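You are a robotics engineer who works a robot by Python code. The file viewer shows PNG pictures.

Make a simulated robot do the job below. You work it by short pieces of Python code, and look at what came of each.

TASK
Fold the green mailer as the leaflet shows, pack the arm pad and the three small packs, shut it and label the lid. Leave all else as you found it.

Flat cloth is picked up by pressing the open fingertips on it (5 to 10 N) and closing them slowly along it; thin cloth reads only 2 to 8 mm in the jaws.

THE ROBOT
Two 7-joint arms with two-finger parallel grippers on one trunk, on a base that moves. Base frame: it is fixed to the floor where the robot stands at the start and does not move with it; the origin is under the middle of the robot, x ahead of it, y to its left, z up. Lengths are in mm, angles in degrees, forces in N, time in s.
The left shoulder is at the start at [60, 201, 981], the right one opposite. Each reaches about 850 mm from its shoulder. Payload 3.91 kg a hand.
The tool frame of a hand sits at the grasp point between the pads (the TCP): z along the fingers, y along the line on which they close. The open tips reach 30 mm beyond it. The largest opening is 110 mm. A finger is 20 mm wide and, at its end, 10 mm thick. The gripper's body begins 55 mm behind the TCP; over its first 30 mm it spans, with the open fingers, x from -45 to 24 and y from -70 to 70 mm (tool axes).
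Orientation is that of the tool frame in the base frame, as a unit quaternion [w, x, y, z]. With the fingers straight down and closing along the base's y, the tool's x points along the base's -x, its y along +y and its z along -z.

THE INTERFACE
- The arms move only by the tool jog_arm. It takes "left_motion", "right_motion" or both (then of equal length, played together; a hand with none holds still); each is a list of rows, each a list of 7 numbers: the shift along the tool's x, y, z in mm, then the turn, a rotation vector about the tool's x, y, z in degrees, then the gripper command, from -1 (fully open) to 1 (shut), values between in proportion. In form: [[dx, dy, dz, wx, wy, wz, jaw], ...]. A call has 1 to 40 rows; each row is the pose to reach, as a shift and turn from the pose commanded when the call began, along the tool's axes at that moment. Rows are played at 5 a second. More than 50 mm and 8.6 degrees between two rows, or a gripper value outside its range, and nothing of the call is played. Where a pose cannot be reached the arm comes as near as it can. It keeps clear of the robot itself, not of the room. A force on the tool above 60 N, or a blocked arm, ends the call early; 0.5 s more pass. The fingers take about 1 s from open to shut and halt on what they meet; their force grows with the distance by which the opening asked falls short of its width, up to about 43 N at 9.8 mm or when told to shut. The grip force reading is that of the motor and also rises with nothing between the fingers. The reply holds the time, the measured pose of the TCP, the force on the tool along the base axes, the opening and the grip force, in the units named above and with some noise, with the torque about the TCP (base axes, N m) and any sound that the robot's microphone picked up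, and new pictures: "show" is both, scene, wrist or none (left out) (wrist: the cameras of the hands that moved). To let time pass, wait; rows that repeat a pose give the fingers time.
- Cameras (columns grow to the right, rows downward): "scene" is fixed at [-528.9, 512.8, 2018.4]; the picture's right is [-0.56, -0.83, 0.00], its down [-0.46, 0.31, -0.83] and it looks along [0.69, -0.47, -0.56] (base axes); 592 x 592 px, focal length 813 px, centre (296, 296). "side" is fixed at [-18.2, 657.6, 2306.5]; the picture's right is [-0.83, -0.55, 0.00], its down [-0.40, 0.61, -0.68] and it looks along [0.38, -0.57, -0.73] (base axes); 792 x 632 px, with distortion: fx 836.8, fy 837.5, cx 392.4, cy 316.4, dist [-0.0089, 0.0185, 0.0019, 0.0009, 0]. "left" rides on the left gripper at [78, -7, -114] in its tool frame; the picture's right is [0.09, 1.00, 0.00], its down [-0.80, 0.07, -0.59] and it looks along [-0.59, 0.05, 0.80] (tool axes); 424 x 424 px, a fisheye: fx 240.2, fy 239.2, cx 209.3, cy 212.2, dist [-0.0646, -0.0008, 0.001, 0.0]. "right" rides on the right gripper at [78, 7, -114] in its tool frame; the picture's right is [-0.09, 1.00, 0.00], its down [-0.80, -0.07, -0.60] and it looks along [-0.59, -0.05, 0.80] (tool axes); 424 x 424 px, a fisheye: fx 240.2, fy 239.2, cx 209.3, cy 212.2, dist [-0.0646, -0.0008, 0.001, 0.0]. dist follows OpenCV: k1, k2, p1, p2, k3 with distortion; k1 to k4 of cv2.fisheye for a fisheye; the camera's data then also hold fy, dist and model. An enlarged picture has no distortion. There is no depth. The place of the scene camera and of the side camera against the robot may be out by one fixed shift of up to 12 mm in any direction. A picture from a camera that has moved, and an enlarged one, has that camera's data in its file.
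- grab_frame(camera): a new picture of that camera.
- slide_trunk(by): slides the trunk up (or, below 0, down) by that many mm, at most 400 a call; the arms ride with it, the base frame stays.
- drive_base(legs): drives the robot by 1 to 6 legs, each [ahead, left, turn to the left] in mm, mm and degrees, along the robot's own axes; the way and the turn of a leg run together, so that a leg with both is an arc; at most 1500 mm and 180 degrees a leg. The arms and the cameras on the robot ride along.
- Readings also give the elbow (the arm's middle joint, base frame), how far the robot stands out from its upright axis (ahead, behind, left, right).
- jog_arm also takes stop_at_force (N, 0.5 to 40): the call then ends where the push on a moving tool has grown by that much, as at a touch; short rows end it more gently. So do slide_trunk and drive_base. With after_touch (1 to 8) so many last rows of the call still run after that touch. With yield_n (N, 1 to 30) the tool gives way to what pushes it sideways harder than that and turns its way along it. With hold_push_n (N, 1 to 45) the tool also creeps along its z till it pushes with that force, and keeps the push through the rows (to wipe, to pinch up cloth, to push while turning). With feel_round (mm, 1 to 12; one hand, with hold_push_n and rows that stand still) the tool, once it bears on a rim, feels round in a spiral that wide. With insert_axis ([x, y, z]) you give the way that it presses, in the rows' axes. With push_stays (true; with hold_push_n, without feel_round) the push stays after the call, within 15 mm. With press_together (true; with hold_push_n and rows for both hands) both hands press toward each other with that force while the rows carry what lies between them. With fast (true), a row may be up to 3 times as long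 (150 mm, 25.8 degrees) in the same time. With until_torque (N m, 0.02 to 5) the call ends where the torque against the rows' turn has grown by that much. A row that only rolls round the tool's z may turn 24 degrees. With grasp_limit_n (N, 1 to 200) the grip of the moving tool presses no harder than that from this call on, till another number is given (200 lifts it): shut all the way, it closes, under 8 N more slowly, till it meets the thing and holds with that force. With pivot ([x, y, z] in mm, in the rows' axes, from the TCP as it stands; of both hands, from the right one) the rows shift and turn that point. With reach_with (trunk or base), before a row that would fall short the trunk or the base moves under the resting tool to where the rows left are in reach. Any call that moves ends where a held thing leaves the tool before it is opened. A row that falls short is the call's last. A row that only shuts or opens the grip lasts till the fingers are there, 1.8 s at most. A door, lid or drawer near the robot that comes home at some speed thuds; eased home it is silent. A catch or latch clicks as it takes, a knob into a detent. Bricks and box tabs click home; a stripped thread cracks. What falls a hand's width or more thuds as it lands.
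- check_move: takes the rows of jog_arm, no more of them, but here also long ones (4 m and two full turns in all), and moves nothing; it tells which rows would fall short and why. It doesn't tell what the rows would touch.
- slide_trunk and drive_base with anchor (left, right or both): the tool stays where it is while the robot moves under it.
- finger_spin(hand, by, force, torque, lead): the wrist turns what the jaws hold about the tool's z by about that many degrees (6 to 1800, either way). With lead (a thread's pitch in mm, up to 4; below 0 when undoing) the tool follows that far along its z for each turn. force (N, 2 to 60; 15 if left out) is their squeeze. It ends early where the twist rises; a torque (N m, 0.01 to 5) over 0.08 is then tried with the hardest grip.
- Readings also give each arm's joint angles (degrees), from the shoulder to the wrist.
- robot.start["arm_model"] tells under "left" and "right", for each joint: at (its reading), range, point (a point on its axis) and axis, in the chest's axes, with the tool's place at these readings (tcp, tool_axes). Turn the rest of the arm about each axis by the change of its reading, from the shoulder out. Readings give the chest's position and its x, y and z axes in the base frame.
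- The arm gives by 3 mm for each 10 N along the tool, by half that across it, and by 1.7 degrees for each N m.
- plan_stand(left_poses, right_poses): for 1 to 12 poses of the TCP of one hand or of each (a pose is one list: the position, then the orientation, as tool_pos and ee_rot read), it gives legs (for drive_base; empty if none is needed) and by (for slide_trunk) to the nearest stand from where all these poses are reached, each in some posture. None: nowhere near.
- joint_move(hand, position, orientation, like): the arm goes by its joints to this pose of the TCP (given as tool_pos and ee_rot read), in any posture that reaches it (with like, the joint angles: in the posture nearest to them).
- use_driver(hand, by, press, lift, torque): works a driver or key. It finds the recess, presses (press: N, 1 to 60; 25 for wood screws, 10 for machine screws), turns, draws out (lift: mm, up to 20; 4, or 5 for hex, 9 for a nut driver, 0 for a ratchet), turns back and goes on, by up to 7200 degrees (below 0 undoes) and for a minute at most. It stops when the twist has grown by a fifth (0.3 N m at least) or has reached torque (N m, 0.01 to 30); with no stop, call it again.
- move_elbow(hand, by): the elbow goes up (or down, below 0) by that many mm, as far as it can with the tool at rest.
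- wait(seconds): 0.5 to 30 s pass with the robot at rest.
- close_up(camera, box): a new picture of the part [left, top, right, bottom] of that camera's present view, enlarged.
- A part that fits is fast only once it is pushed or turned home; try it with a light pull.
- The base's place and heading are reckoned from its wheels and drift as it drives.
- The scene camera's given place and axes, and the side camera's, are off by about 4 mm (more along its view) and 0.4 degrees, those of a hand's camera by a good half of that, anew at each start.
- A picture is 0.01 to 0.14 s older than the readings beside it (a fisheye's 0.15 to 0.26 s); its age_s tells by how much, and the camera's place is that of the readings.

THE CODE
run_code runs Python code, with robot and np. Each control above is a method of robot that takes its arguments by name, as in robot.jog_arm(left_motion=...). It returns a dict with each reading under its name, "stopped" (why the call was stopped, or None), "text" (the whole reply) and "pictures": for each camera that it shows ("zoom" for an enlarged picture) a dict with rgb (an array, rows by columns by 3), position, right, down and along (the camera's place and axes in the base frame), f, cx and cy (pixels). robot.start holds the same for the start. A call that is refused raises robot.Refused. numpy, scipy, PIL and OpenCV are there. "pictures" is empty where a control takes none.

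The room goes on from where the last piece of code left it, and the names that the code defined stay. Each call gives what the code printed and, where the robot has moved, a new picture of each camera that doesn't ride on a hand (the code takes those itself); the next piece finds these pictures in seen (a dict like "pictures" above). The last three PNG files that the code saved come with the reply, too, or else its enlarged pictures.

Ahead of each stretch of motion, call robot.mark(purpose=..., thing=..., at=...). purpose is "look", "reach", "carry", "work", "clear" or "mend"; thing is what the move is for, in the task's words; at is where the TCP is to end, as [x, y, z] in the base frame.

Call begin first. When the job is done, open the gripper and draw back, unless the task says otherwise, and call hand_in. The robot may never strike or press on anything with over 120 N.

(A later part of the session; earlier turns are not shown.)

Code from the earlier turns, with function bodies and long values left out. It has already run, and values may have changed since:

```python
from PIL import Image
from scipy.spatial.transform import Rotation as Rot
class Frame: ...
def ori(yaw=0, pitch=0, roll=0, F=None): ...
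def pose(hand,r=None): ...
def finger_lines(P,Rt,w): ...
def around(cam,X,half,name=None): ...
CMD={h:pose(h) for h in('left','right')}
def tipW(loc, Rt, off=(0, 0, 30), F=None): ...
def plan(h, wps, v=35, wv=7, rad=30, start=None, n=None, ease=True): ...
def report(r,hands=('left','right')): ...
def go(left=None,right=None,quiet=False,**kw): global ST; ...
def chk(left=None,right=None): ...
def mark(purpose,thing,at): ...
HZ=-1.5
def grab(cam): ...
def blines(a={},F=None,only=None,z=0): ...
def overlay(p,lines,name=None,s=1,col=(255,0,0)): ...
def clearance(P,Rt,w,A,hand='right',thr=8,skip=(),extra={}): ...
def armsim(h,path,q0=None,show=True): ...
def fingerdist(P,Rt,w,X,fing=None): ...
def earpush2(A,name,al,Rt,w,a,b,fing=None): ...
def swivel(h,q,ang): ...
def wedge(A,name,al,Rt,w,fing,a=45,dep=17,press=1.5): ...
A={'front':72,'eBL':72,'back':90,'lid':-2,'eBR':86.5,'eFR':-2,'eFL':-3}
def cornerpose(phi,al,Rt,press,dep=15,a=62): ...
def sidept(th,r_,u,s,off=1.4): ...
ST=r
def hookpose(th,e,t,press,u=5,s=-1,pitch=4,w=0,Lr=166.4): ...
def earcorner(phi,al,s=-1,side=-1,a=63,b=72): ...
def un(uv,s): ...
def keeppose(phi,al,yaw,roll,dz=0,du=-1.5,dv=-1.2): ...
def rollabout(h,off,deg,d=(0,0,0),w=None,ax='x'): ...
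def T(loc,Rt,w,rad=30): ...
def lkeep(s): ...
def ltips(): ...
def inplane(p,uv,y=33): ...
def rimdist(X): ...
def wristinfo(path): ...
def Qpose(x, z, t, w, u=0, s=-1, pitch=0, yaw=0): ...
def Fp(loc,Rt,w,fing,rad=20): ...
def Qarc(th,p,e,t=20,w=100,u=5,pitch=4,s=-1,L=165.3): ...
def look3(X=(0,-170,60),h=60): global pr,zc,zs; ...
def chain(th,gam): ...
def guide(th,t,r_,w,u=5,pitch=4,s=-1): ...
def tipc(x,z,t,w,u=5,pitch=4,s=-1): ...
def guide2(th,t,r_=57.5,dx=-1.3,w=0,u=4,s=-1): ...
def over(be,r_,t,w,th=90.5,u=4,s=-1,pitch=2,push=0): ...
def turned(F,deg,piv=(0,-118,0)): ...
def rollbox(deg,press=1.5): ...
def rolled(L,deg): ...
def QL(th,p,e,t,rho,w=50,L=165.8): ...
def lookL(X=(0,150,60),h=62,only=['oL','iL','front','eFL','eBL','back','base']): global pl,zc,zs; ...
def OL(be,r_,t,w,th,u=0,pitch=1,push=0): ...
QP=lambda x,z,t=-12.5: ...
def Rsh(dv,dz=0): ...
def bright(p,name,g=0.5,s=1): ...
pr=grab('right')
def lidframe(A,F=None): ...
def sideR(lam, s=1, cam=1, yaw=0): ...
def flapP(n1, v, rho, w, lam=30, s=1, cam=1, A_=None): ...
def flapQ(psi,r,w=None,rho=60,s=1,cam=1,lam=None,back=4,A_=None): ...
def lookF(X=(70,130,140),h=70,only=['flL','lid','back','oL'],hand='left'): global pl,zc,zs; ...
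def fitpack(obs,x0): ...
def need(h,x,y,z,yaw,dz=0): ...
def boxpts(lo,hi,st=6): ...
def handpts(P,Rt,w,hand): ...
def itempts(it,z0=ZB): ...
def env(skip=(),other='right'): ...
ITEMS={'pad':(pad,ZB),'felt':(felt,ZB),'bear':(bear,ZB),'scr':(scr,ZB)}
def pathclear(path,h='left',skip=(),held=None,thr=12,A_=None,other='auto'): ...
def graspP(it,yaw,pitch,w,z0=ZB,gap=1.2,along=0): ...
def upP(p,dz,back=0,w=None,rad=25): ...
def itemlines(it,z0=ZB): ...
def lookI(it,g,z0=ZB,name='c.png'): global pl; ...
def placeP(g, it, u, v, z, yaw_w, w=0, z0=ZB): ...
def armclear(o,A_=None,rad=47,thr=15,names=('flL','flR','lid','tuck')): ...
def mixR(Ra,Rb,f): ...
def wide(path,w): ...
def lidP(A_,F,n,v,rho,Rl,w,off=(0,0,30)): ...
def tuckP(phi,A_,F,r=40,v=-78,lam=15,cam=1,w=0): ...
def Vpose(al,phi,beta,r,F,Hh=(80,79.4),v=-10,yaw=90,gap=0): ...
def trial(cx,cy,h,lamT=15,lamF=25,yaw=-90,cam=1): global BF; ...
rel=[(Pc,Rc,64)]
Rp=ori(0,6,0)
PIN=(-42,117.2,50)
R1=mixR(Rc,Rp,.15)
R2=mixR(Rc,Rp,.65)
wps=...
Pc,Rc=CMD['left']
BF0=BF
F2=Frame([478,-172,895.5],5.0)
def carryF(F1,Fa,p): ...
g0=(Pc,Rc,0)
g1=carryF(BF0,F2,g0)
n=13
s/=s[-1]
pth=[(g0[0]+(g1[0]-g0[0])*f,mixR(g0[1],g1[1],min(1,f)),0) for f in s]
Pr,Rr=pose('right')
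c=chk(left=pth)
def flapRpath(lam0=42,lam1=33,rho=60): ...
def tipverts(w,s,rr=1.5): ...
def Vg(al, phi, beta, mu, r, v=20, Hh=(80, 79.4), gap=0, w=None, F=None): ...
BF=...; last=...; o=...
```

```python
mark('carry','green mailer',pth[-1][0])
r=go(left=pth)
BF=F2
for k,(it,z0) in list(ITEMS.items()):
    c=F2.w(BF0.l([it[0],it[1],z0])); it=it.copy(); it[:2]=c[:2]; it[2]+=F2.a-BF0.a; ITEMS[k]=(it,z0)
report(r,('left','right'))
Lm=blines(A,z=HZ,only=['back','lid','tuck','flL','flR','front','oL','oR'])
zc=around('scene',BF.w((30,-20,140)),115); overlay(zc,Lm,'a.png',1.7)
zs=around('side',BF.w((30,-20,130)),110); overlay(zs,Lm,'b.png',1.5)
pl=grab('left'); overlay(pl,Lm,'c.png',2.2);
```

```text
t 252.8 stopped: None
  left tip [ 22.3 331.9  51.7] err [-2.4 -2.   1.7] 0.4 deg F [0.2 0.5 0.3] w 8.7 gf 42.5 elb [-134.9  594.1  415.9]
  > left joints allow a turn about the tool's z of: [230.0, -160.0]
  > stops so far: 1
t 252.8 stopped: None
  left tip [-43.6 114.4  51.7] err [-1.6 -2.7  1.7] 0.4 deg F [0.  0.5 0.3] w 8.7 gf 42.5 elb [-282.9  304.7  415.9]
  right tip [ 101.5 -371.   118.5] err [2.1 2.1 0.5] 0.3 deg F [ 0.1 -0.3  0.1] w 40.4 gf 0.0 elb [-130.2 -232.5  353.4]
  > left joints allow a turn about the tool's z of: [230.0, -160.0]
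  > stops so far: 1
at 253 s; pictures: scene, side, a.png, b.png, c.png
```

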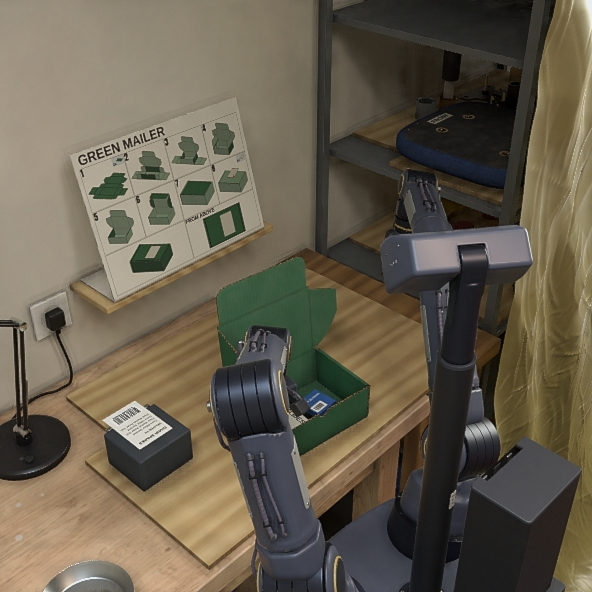

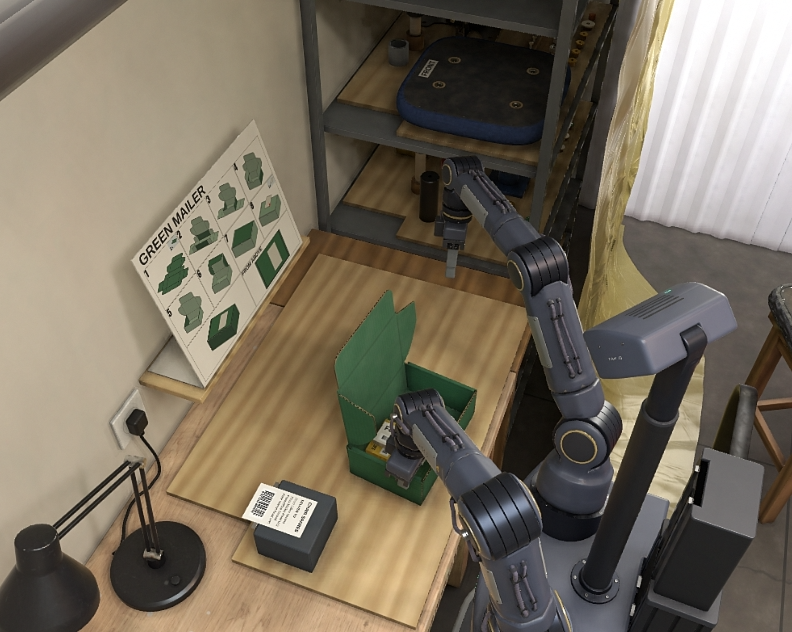

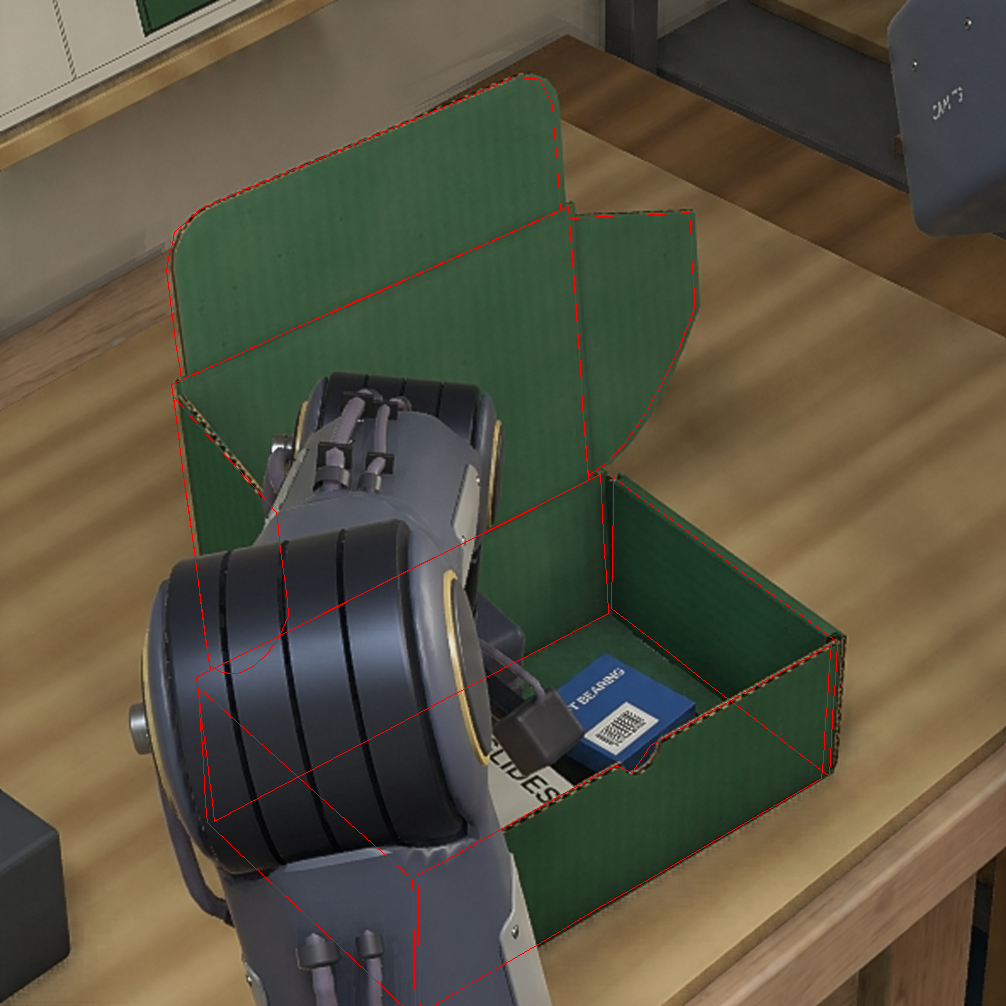

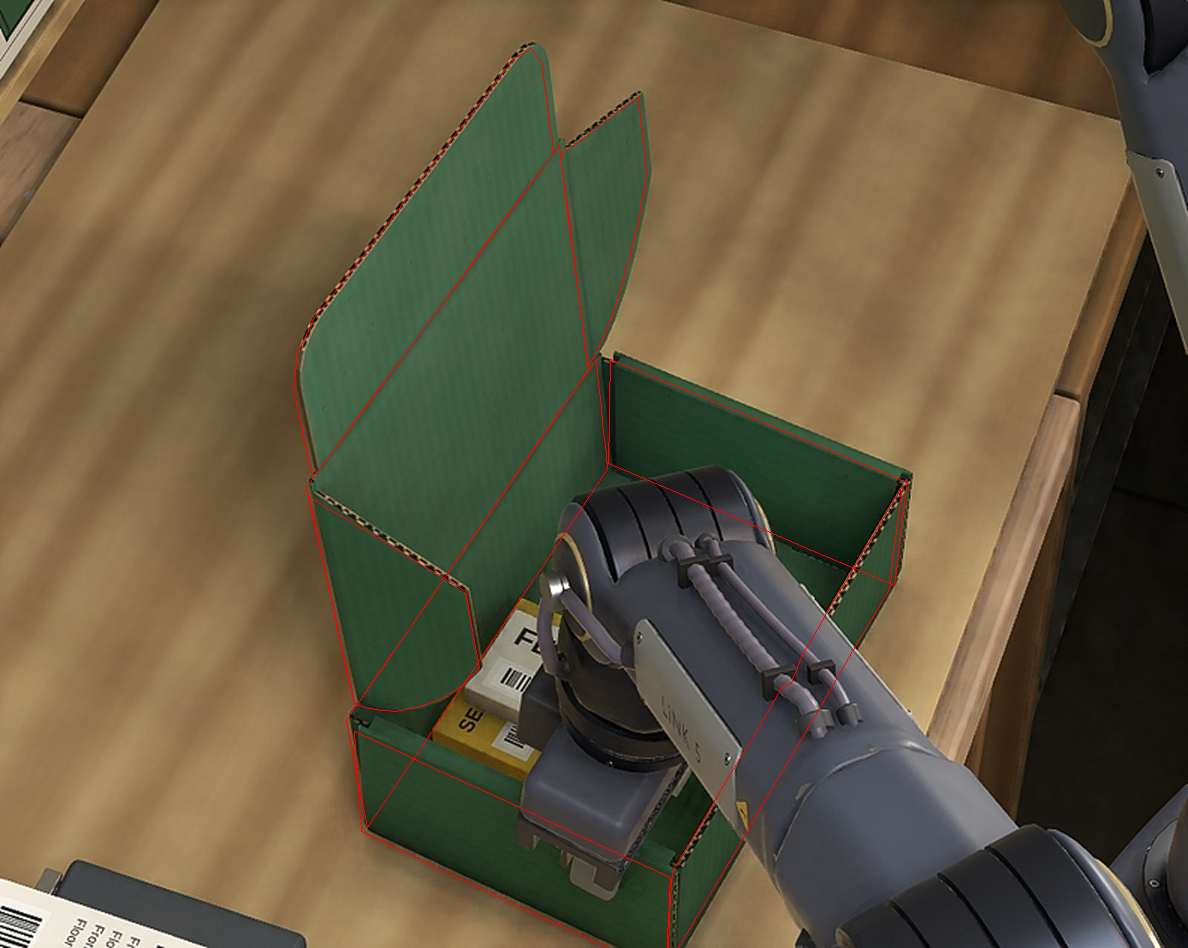

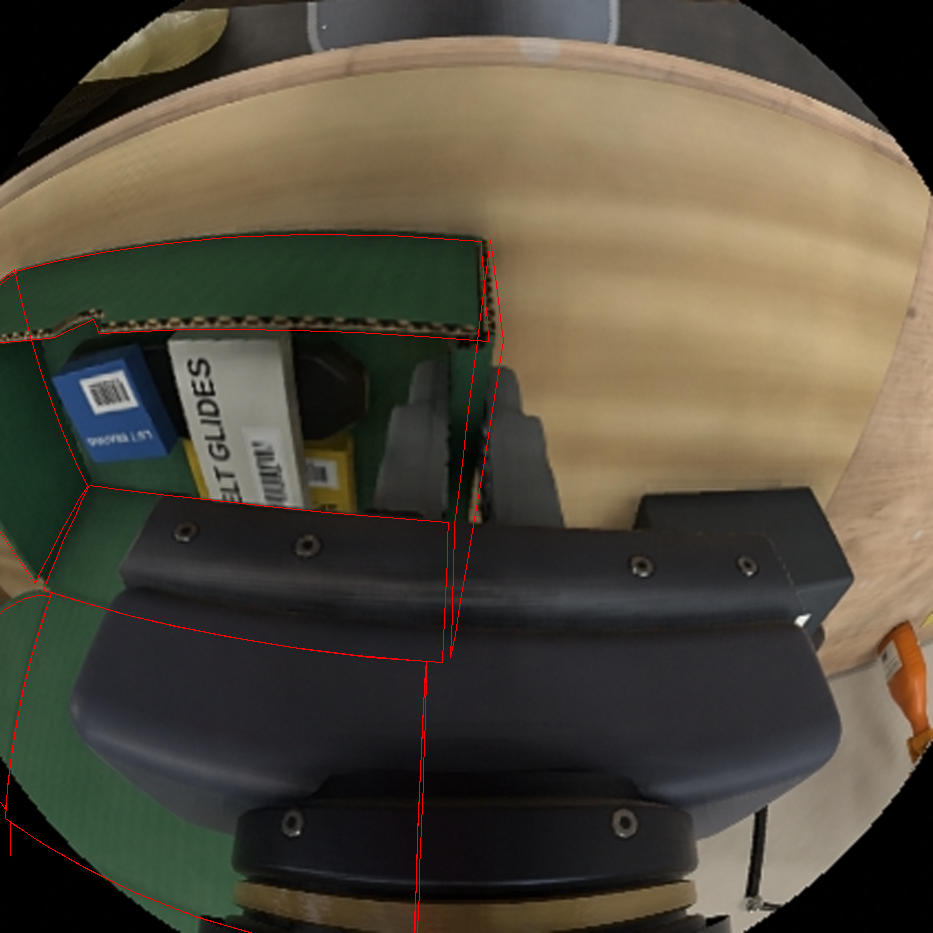

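```python
BF=Frame(BF.w((-0.5,-2,0)),BF.a)
p2,p3,ph1,ph2=flapRpath()
end=flapP(19,176,60,50,42,-1,1); Rc=CMD['right'][1]; Rm=mixR(Rc,end[1],.5)
pre=plan('right',[(tipW((125,-262,135),Rm),Rm,44,30),flapP(24,205,62,48,45,-1,1)+(15,),end+(0,)],v=35,wv=7.5)
o=armsim('right',pre); print(len(pre),np.array([x[0][5] for x in o])); pathclear(pre,'right')
Lh0=CMD['left']; Lsh=lambda dz:(Lh0[0]+np.array([0,0,dz]),Lh0[1],0)
pl_=[Lsh(-2),Lsh(-4),Lsh(-6),Lsh(-7.5)]
c=chk(left=pl_,right=pre+p2+p3[::2])
if 'every row' in c['text']:
    mark('reach','green mailer: right lid flap',pre[-1][0]); r=go(left=pl_,right=pre)
    lookF((70,-130,140),70,['flR','lid','back','oR'],'right')
```

```text
max err 0.0 tarp axis dist min 155 end q [  8.7  29.6 -24.2  64.2  36.5 102.2  70.7] elbow [-131.3 -234.3  352.4]
18 [101.3 104.3 107.3 110.1 112.7 115.  115.  115.  115.  115.  114.6 113.7 112.5 111.  109.2 107.1 104.2 102.2]
  16 [ 136.5 -193.1  134.9] ['flR:tip- 12']
  17 [ 134.1 -176.   134. ] ['flR:fin- 5,tip- 8']
30 rows: every row is in reach
t 256.8 stopped: None
  left tip [-42.9 116.3  51.7] err [-1.4 -2.8  9.2] 0.4 deg F [-5.6  1.7 20.3] w 8.7 gf 42.4 elb [-281.6  307.   412.7]
  right tip [ 133.4 -177.3  134.8] err [-0.7 -1.4  0.8] 0.3 deg F [-0.8 -0.6 -0.2] w 50.5 gf 0.1 elb [-132.7 -237.3  352.6]
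  > left joints allow a turn about the tool's z of: [230.0, -160.0]
  > right joints allow a turn about the tool's z of: [110.0, -260.0]
  > stops so far: 1
at 257 s; pictures: scene, side, c.png, a.png, b.png
```

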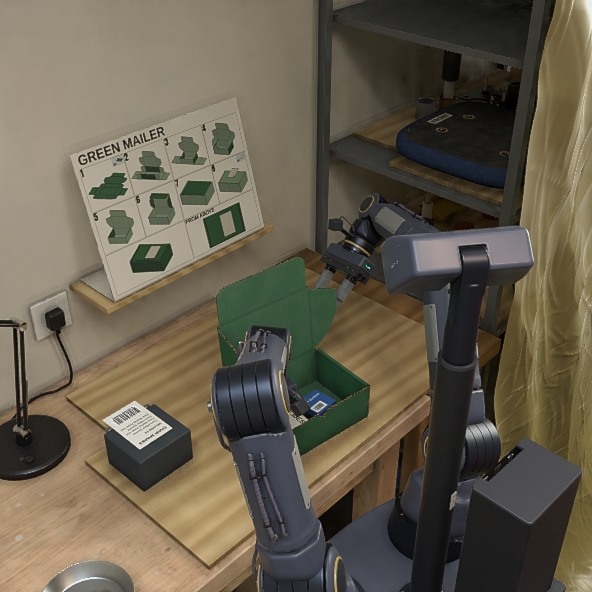

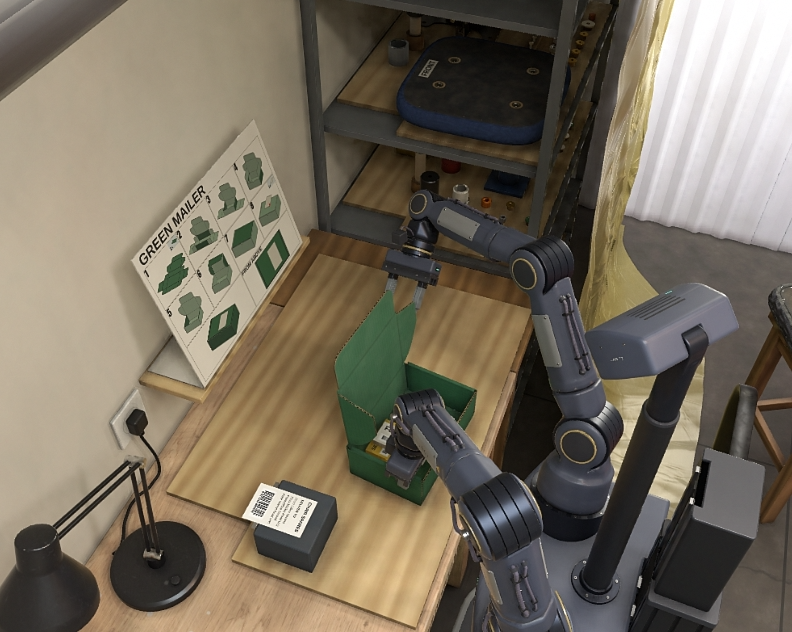

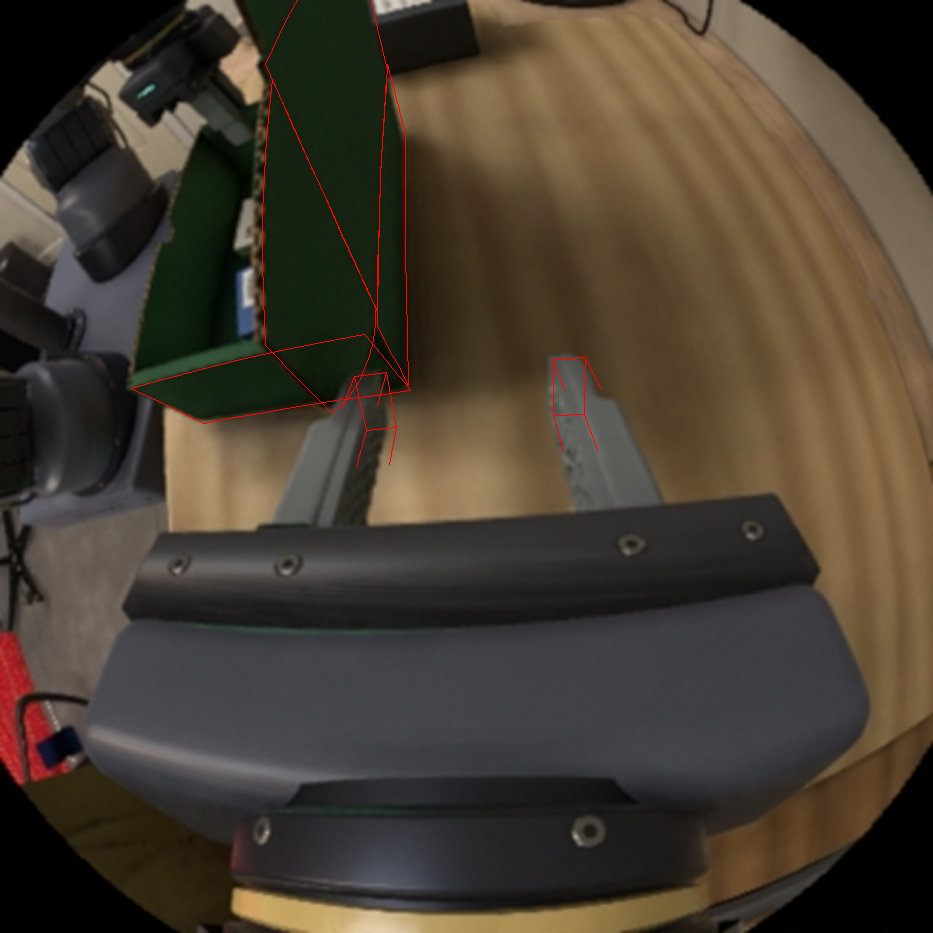

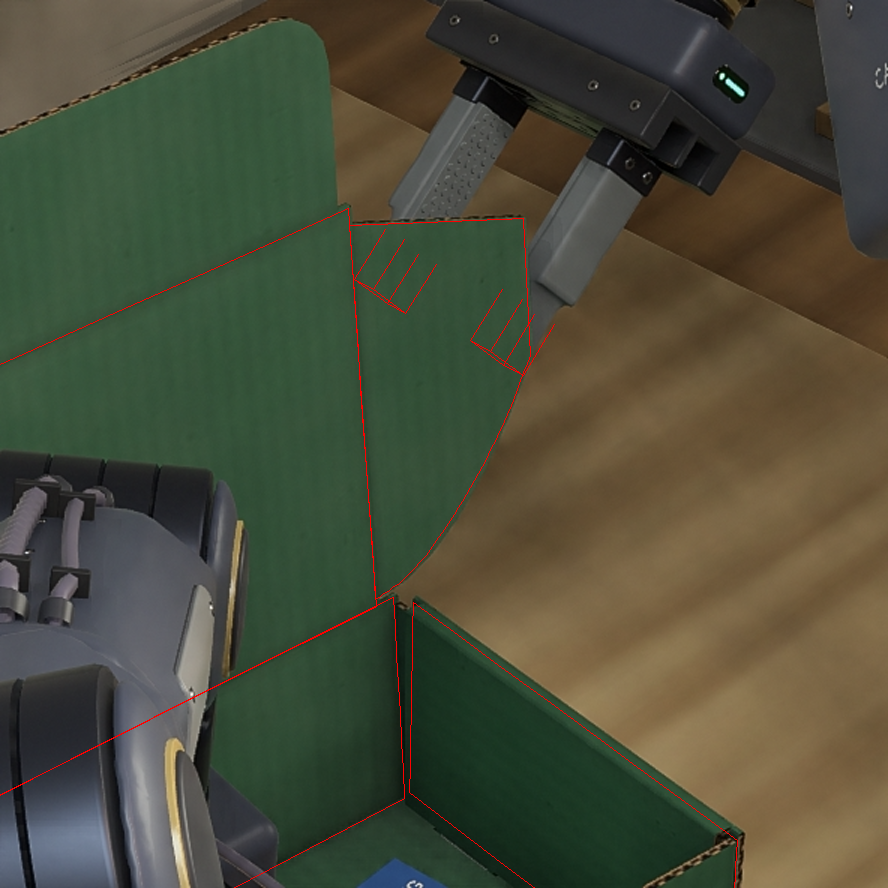

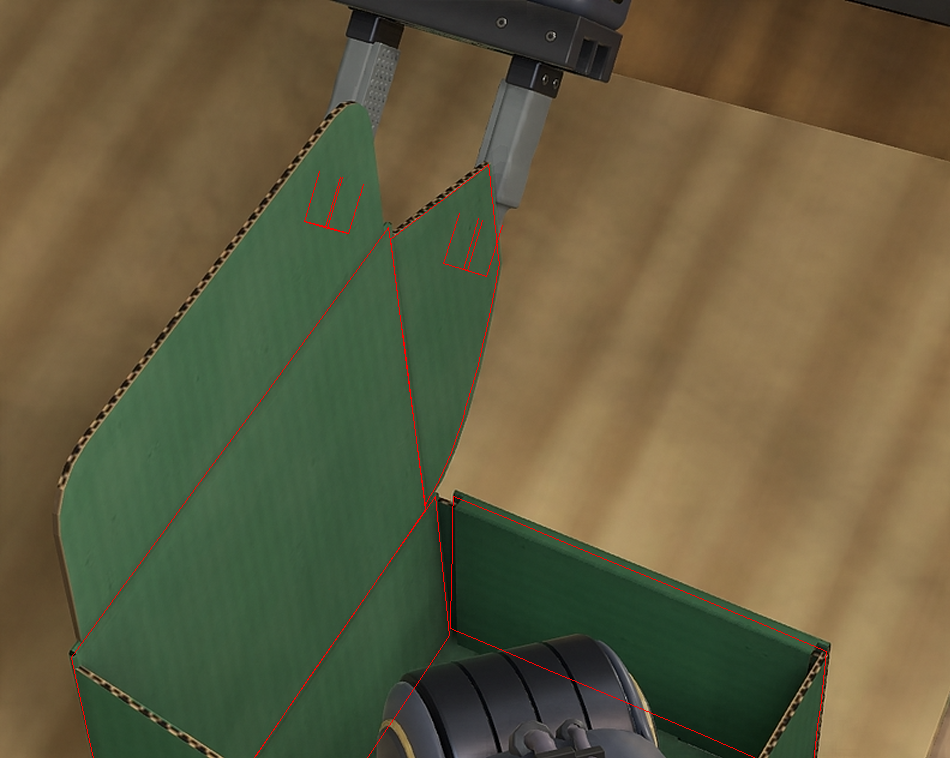

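```python
mark('work','green mailer: right lid flap',p2[-1][0])
r=go(right=p2); report(r,('left',))
A.update(flR=60,lid=3)
lookF((70,-130,140),70,['flR','lid','back','oR'],'right')
```

```text
t 258.5 stopped: None
  right tip [  76.9 -139.6  139.2] err [-0.7  1.5 -1. ] 0.1 deg F [ 1.4 -2.  -1. ] w 50.3 gf 0.0 elb [-187.5 -237.7  384.6]
  > right joints allow a turn about the tool's z of: [110.0, -250.0]
  > stops so far: 1
t 258.5 stopped: None
  left tip [-42.9 116.7  51.6] err [-1.3 -2.3  9.1] 0.5 deg F [-4.6  2.6 21.4] w 8.7 gf 42.7 elb [-280.5  306.8  414.1]
  > right joints allow a turn about the tool's z of: [110.0, -250.0]
  > stops so far: 1
at 259 s; pictures: scene, side, c.png, a.png, b.png
```

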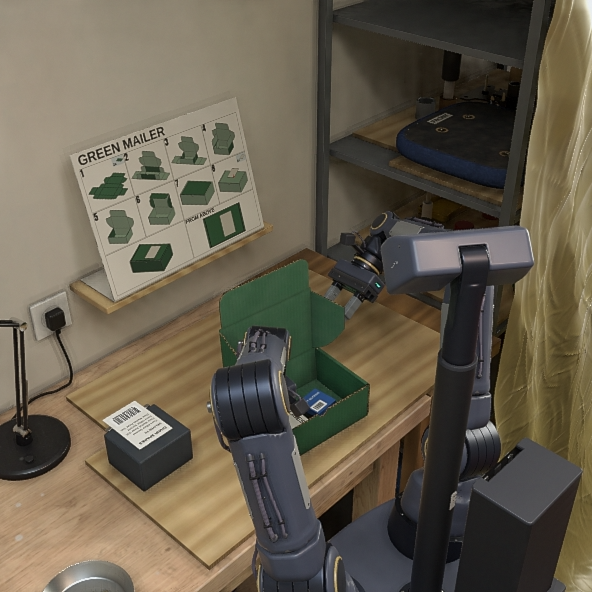

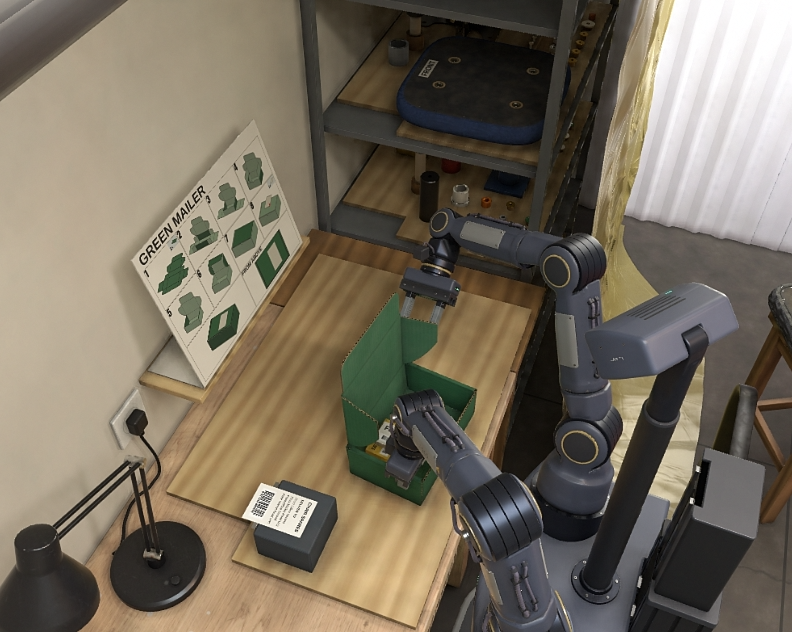

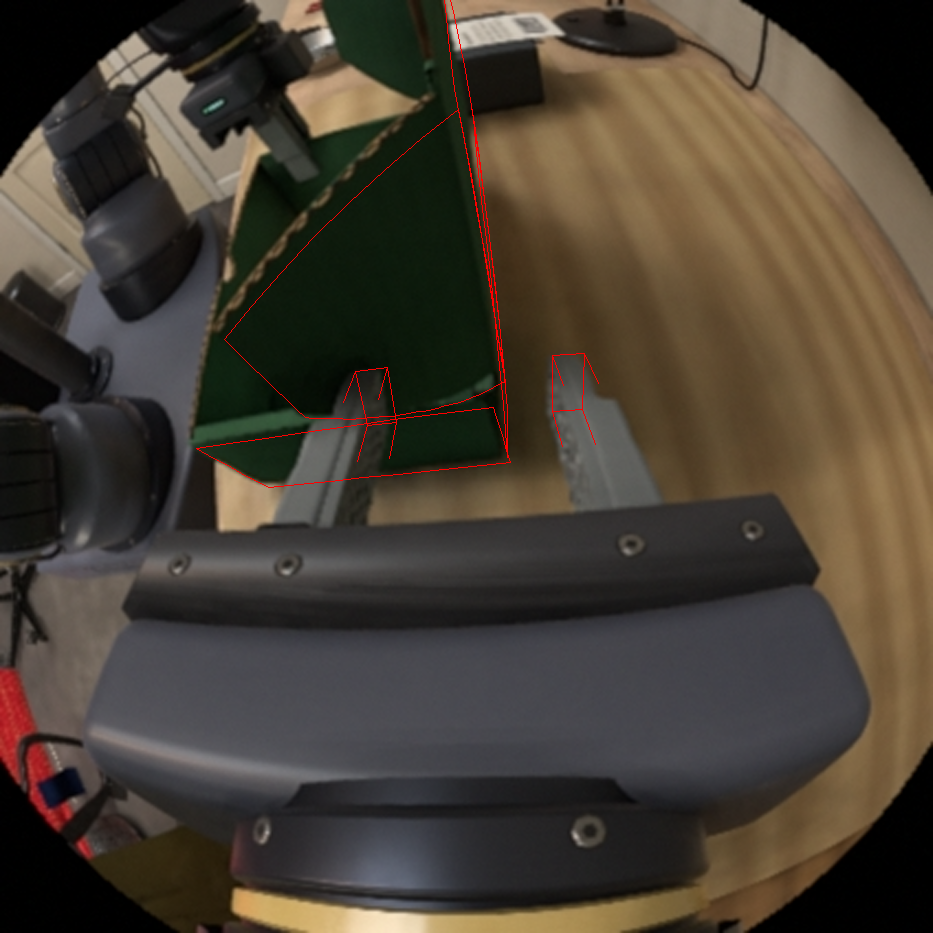

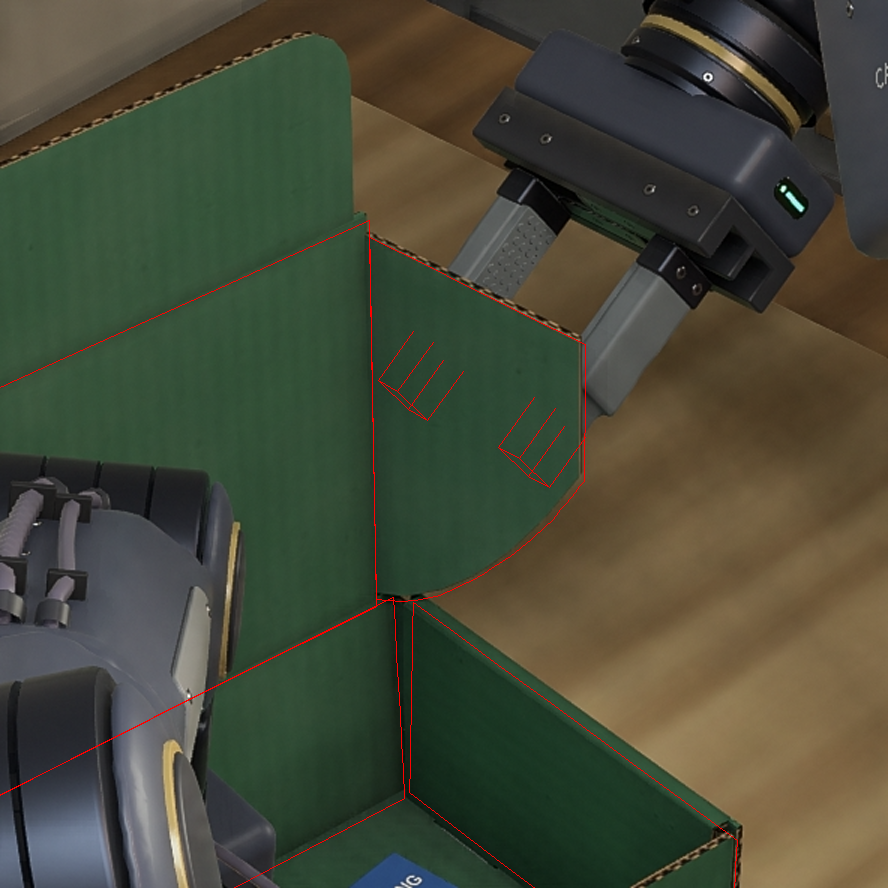

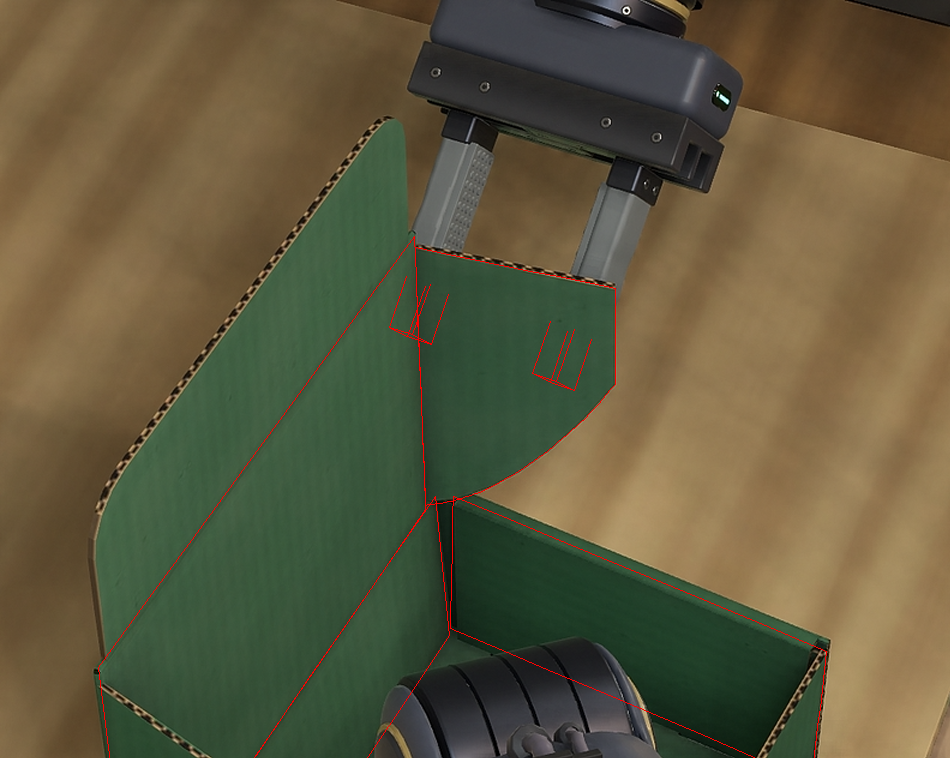

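```python
A.update(lid=2.5)
f=lambda a,r:flapQ(a,r,w=(50 if a<95 else None),rho=np.interp(a,[62,150],[60,70]),s=-1,cam=1,lam=np.interp(a,[0,100],[42,33]))
p3=[f(a,r+(1 if a>110 else 0)) for a,r in ph2]
hold=flapP(-0.9,109.5-39+8.5*np.sin(np.radians(33)),70,0,33,-1,1)
print(BF.l(p3[-1][0]),BF.l(hold[0]))
mark('work','green mailer: right lid flap',hold[0])
r=go(right=p3+[hold,hold],grasp_limit_n=200); report(r,('left',))
A.update(flR=178)
lookF((70,-100,140),70,['flR','lid','back','oR','tuck'],'right')
```

```text
[  87.6 -100.6  165.4] [  87.1 -100.3  165.4]
t 261.4 stopped: None
  right tip [ 85.4 -75.9 149.7] err [-0.4 -0.7  0.6] 1.0 deg F [ 0.5 -1.9  0.4] w 6.6 gf 42.2 elb [-194.9 -226.4  385.3]
  > right joints allow a turn about the tool's z of: [100.0, -250.0]
  > stops so far: 1
t 261.4 stopped: None
  left tip [-42.7 116.4  51.6] err [-1.2 -2.6  9.1] 0.5 deg F [-2.6  1.2 19.5] w 8.7 gf 42.8 elb [-280.5  305.   414.7]
  > right joints allow a turn about the tool's z of: [100.0, -250.0]
  > stops so far: 1
at 261 s; pictures: scene, side, c.png, a.png, b.png
```

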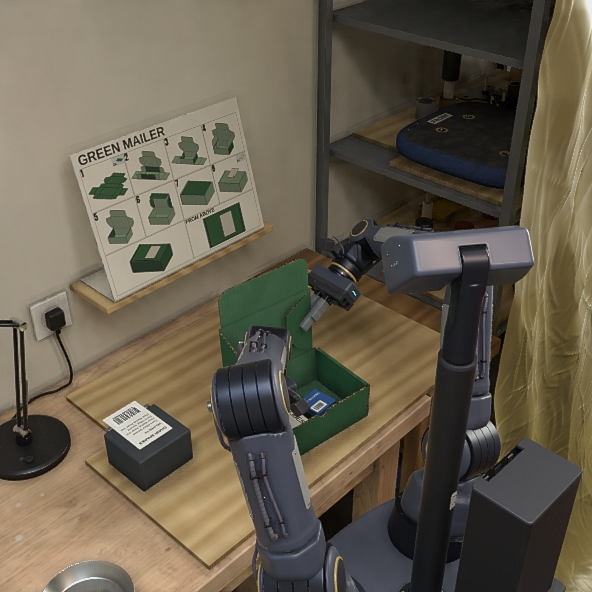

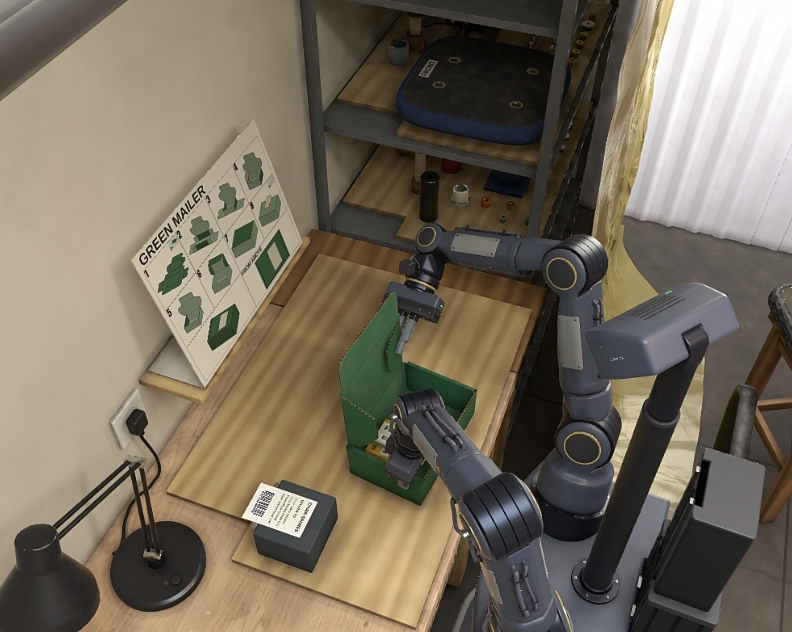

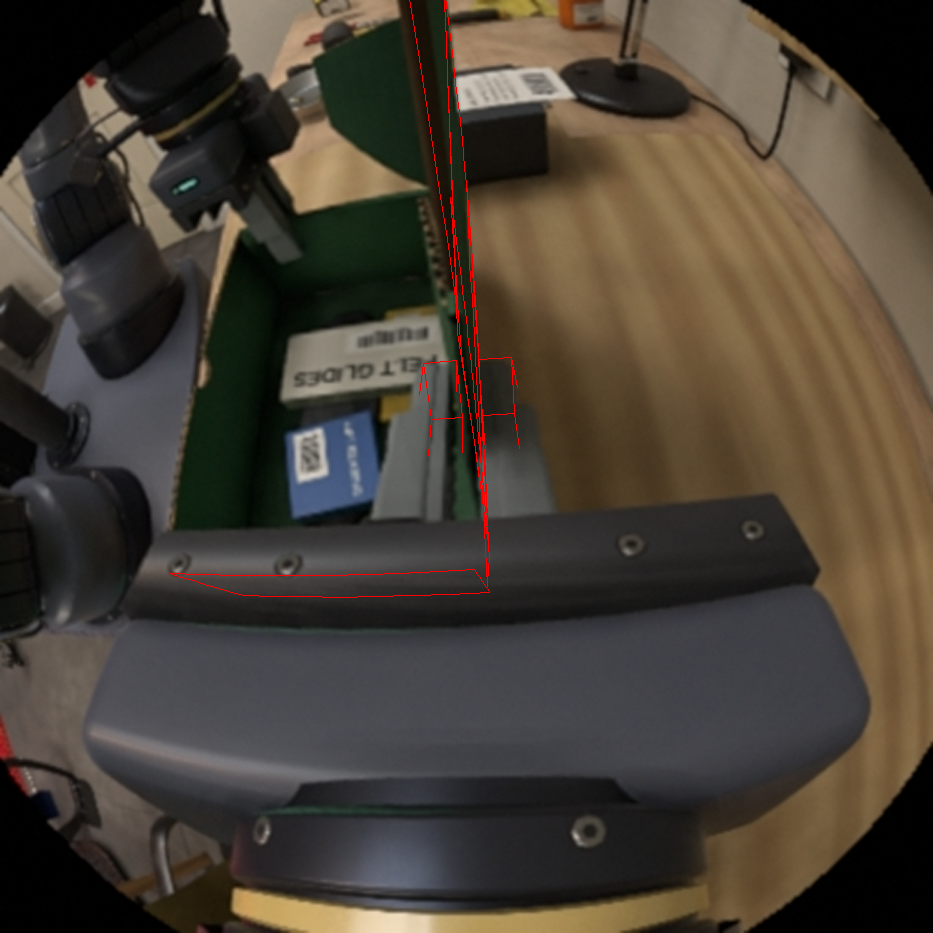

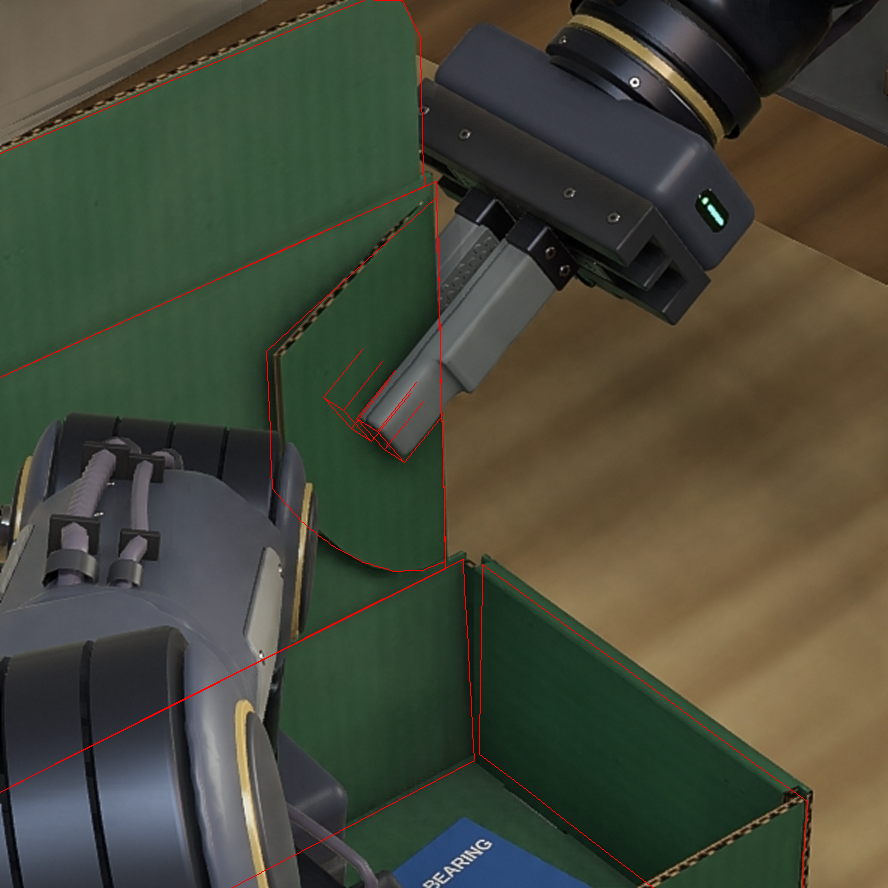

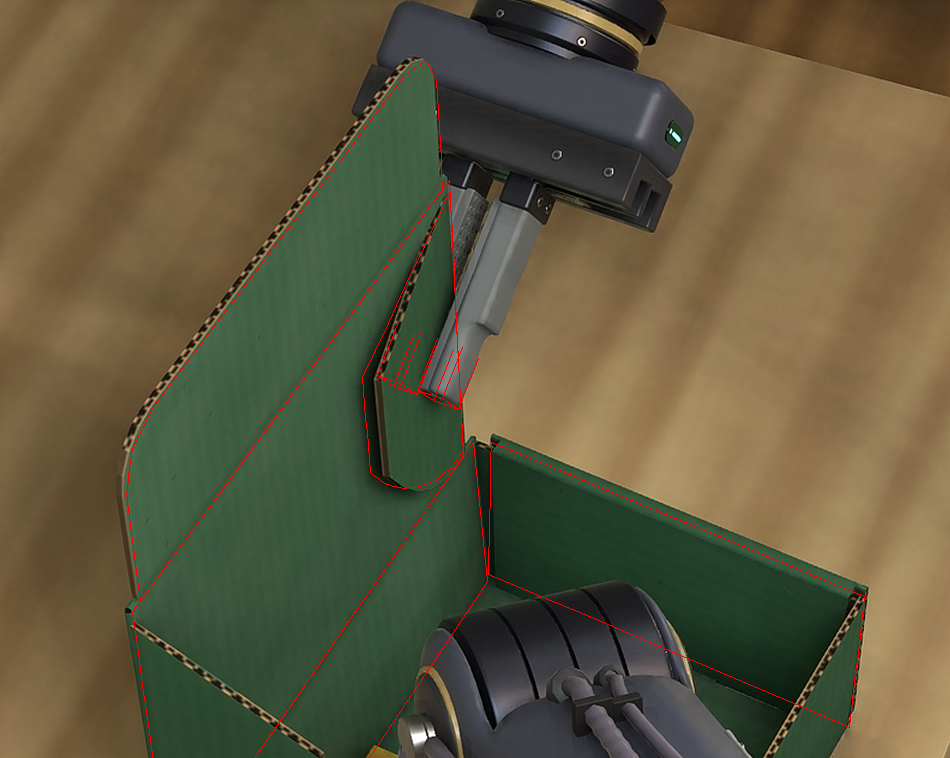

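```python
A.update(flR=172)
HH=(83.8,79.2); AL0=-2.8; VV=28
Pm,_=pose('left'); Pc,Rc=CMD['left']; Pz=np.array([Pc[0],Pc[1],Pm[2]-2.0])
rel=[(Pz,Rc,0),(Pz,Rc,28)]
s0=Vg(AL0,0,0,45,58,v=VV,Hh=HH,w=55)
def shiftP(p,d,w=None): return (p[0]+BF.R@np.array(d,float),p[1],p[2] if w is None else w)
R1=mixR(Rc,s0[1],.12); R2=mixR(Rc,s0[1],.6)
wps=[(Pz+BF.R@np.array([-3,0,50]),Rc,30,15),(tipW((-35,140,150),R1),R1,34,40),(tipW((30,160,250),R2),R2,45,50),shiftP(s0,(0,115,4))+(30,),shiftP(s0,(13,60,2))+(25,),shiftP(s0,(11,0,0))+(0,)]
pre=plan('left',wps,v=36,wv=7.5,start=rel[-1]); print(len(pre)); pathclear(pre); o=armsim('left',pre); armclear(o); print(np.round([x[0][3] for x in o]))
fold=[(2,58,45),(8,58,45),(16,57,45),(27,56,45),(40,55,45),(54,53,44),(68,51,43),(81,49,42),(93,47,41),(104,46,40)]
pf=[Vg(AL0,a,0,mu,r_,v=VV,Hh=HH,gap=5,w=(55 if a<75 else None)) for a,r_,mu in fold]
for (a,_,_),p in zip(fold,pf): print(a,BF.l(p[0]+30*p[1][:,2]),round(p[2]),clearance(*p,dict(A,tuck=a),'left',thr=8))
Rh0=CMD['right']; H_,M_=lidframe(A)
pr_=[(Rh0[0]-M_[:,2]*d,Rh0[1],0) for d in(1.2,2.4,3.2)]
c=chk(left=rel+pre+pf,right=pr_)
```

```text
19
  0 [-42.5 119.2  67. ] ['eFL:tip- 11', 'oL:tip+ 12', 'iL:tip- 8,fin- 11']
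  15 [138.7 115.3 285.7] ['tuck:tip- 9']
  16 [144.   81.  284.5] ['tuck:fin- 6,tip- 10']
  17 [143.6  46.1 283.3] ['tuck:fin- 5,tip- 10']
  18 [143.   28.7 282.7] ['tuck:fin- 5,tip- 9']
max err 0.0 tarp axis dist min 514 end q [-27.2  44.3  -0.9  35.7  24.6  92.1 -65.8] elbow [-141.2  277.2  350.1]
[107. 103. 100.  98.  96.  94.  91.  88.  84.  80.  75.  69.  62.  54.  46.  39.  37.  36.  36.]
2 [129.9  27.4 284.1] 55 ['tuck:fin- -6,tip- -1']
8 [124.   24.  287.7] 55 ['tuck:fin- -4,tip- -1']
16 [116.   21.7 288.1] 55 ['tuck:fin- -2,tip- -1']
27 [105.8  21.  284.9] 55 ['tuck:tip- -1,fin- 1']
40 [ 95.1  20.9 278.2] 55 ['tuck:tip- -1,fin- 4']
54 [ 86.5  20.8 268.1] 55 ['tuck:tip- -0,fin- 8']
68 [ 80.7  20.8 256.6] 55 ['tuck:tip- -1']
81 [ 73.7  20.7 245.4] 48 ['tuck:tip- -1']
93 [ 72.7  20.6 234.9] 49 ['lid:tip+ 5', 'tuck:tip- -0,tip+ 5']
104 [ 72.3  20.5 226.2] 50 ['lid:tip+ 5', 'tuck:tip- -0,tip+ 5']
31 rows: every row is in reach
at 261 s; pictures: scene, side
```

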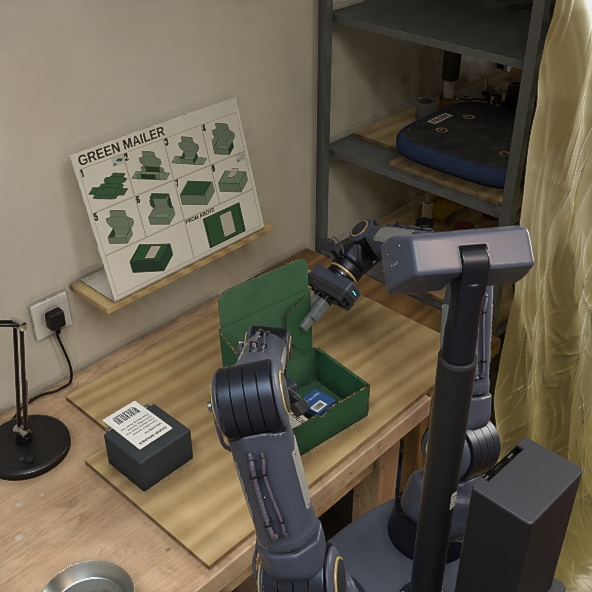

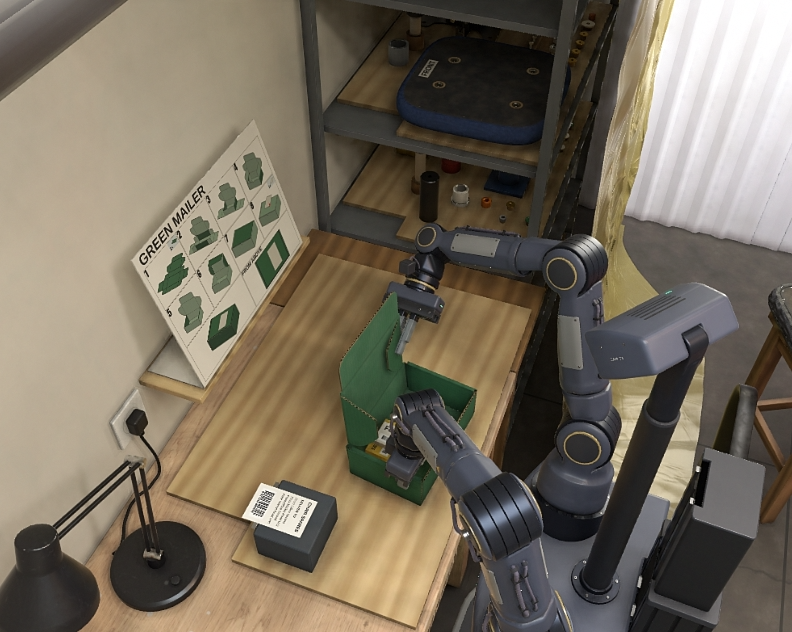

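```python
wps=[(Pz+BF.R@np.array([-3,2,50]),Rc,30,15),(tipW((-35,140,150),R1),R1,34,40),(tipW((30,162,250),R2),R2,45,50),shiftP(s0,(8,120,4))+(30,),shiftP(s0,(18,65,2))+(25,),shiftP(s0,(14,0,0))+(0,)]
pre=plan('left',wps,v=36,wv=7.5,start=rel[-1]); pathclear(pre)
mark('clear','green mailer: left wall',rel[-1][0]); r=go(left=rel,right=[pr_[1],pr_[1]],quiet=True)
mark('reach','green mailer: tuck flap',pre[-1][0]); r=go(left=pre,right=[pr_[2]])
def lookT(X=(60,0,200),h=85,only=['lid','tuck','flL','back','front','oL','oR']):
    global pl,zs,zc,pr
    pl=grab('left'); FL=list(finger_lines(*pose('left'),ST['left_width'])); Lm=blines(A,z=HZ,only=only)
    pr=grab('right'); a=overlay(pl,FL+Lm,None,1.6); b=overlay(pr,FL+Lm,None,1.6); Image.fromarray(np.hstack([np.array(a),np.array(b)])).save('c.png')
    zc=around('scene',BF.w(X),h); overlay(zc,FL+Lm,'a.png',1.5)
    zs=around('side',BF.w(X),h); overlay(zs,FL+Lm,'b.png',1.2)
lookT()
```

```text
0 [-42.6 119.9  67.1] ['eFL:tip- 10', 'iL:tip- 7,fin- 10']
  16 [148.9  81.3 284.4] ['tuck:fin- 11']
  17 [147.1  46.2 283.3] ['tuck:fin- 9']
  18 [146.   28.7 282.7] ['tuck:fin- 8']
t 267.5 stopped: None
  left tip [144.8  28.  282.3] err [-1.2 -0.7 -0.4] 0.4 deg F [ 0.6 -0.5  0.1] w 54.6 gf 0.1 elb [-141.4  279.   350.2]
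  right tip [ 86.6 -75.6 149.4] err [ 0.5 -0.6  3.3] 0.5 deg F [-0.3  0.6  4.4] w 6.5 gf 42.1 elb [-194.  -228.1  389.5]
  > left joints allow a turn about the tool's z of: [110.0, -240.0]
  > right joints allow a turn about the tool's z of: [100.0, -250.0]
  > stops so far: 1
at 268 s; pictures: scene, side, c.png, a.png, b.png
```

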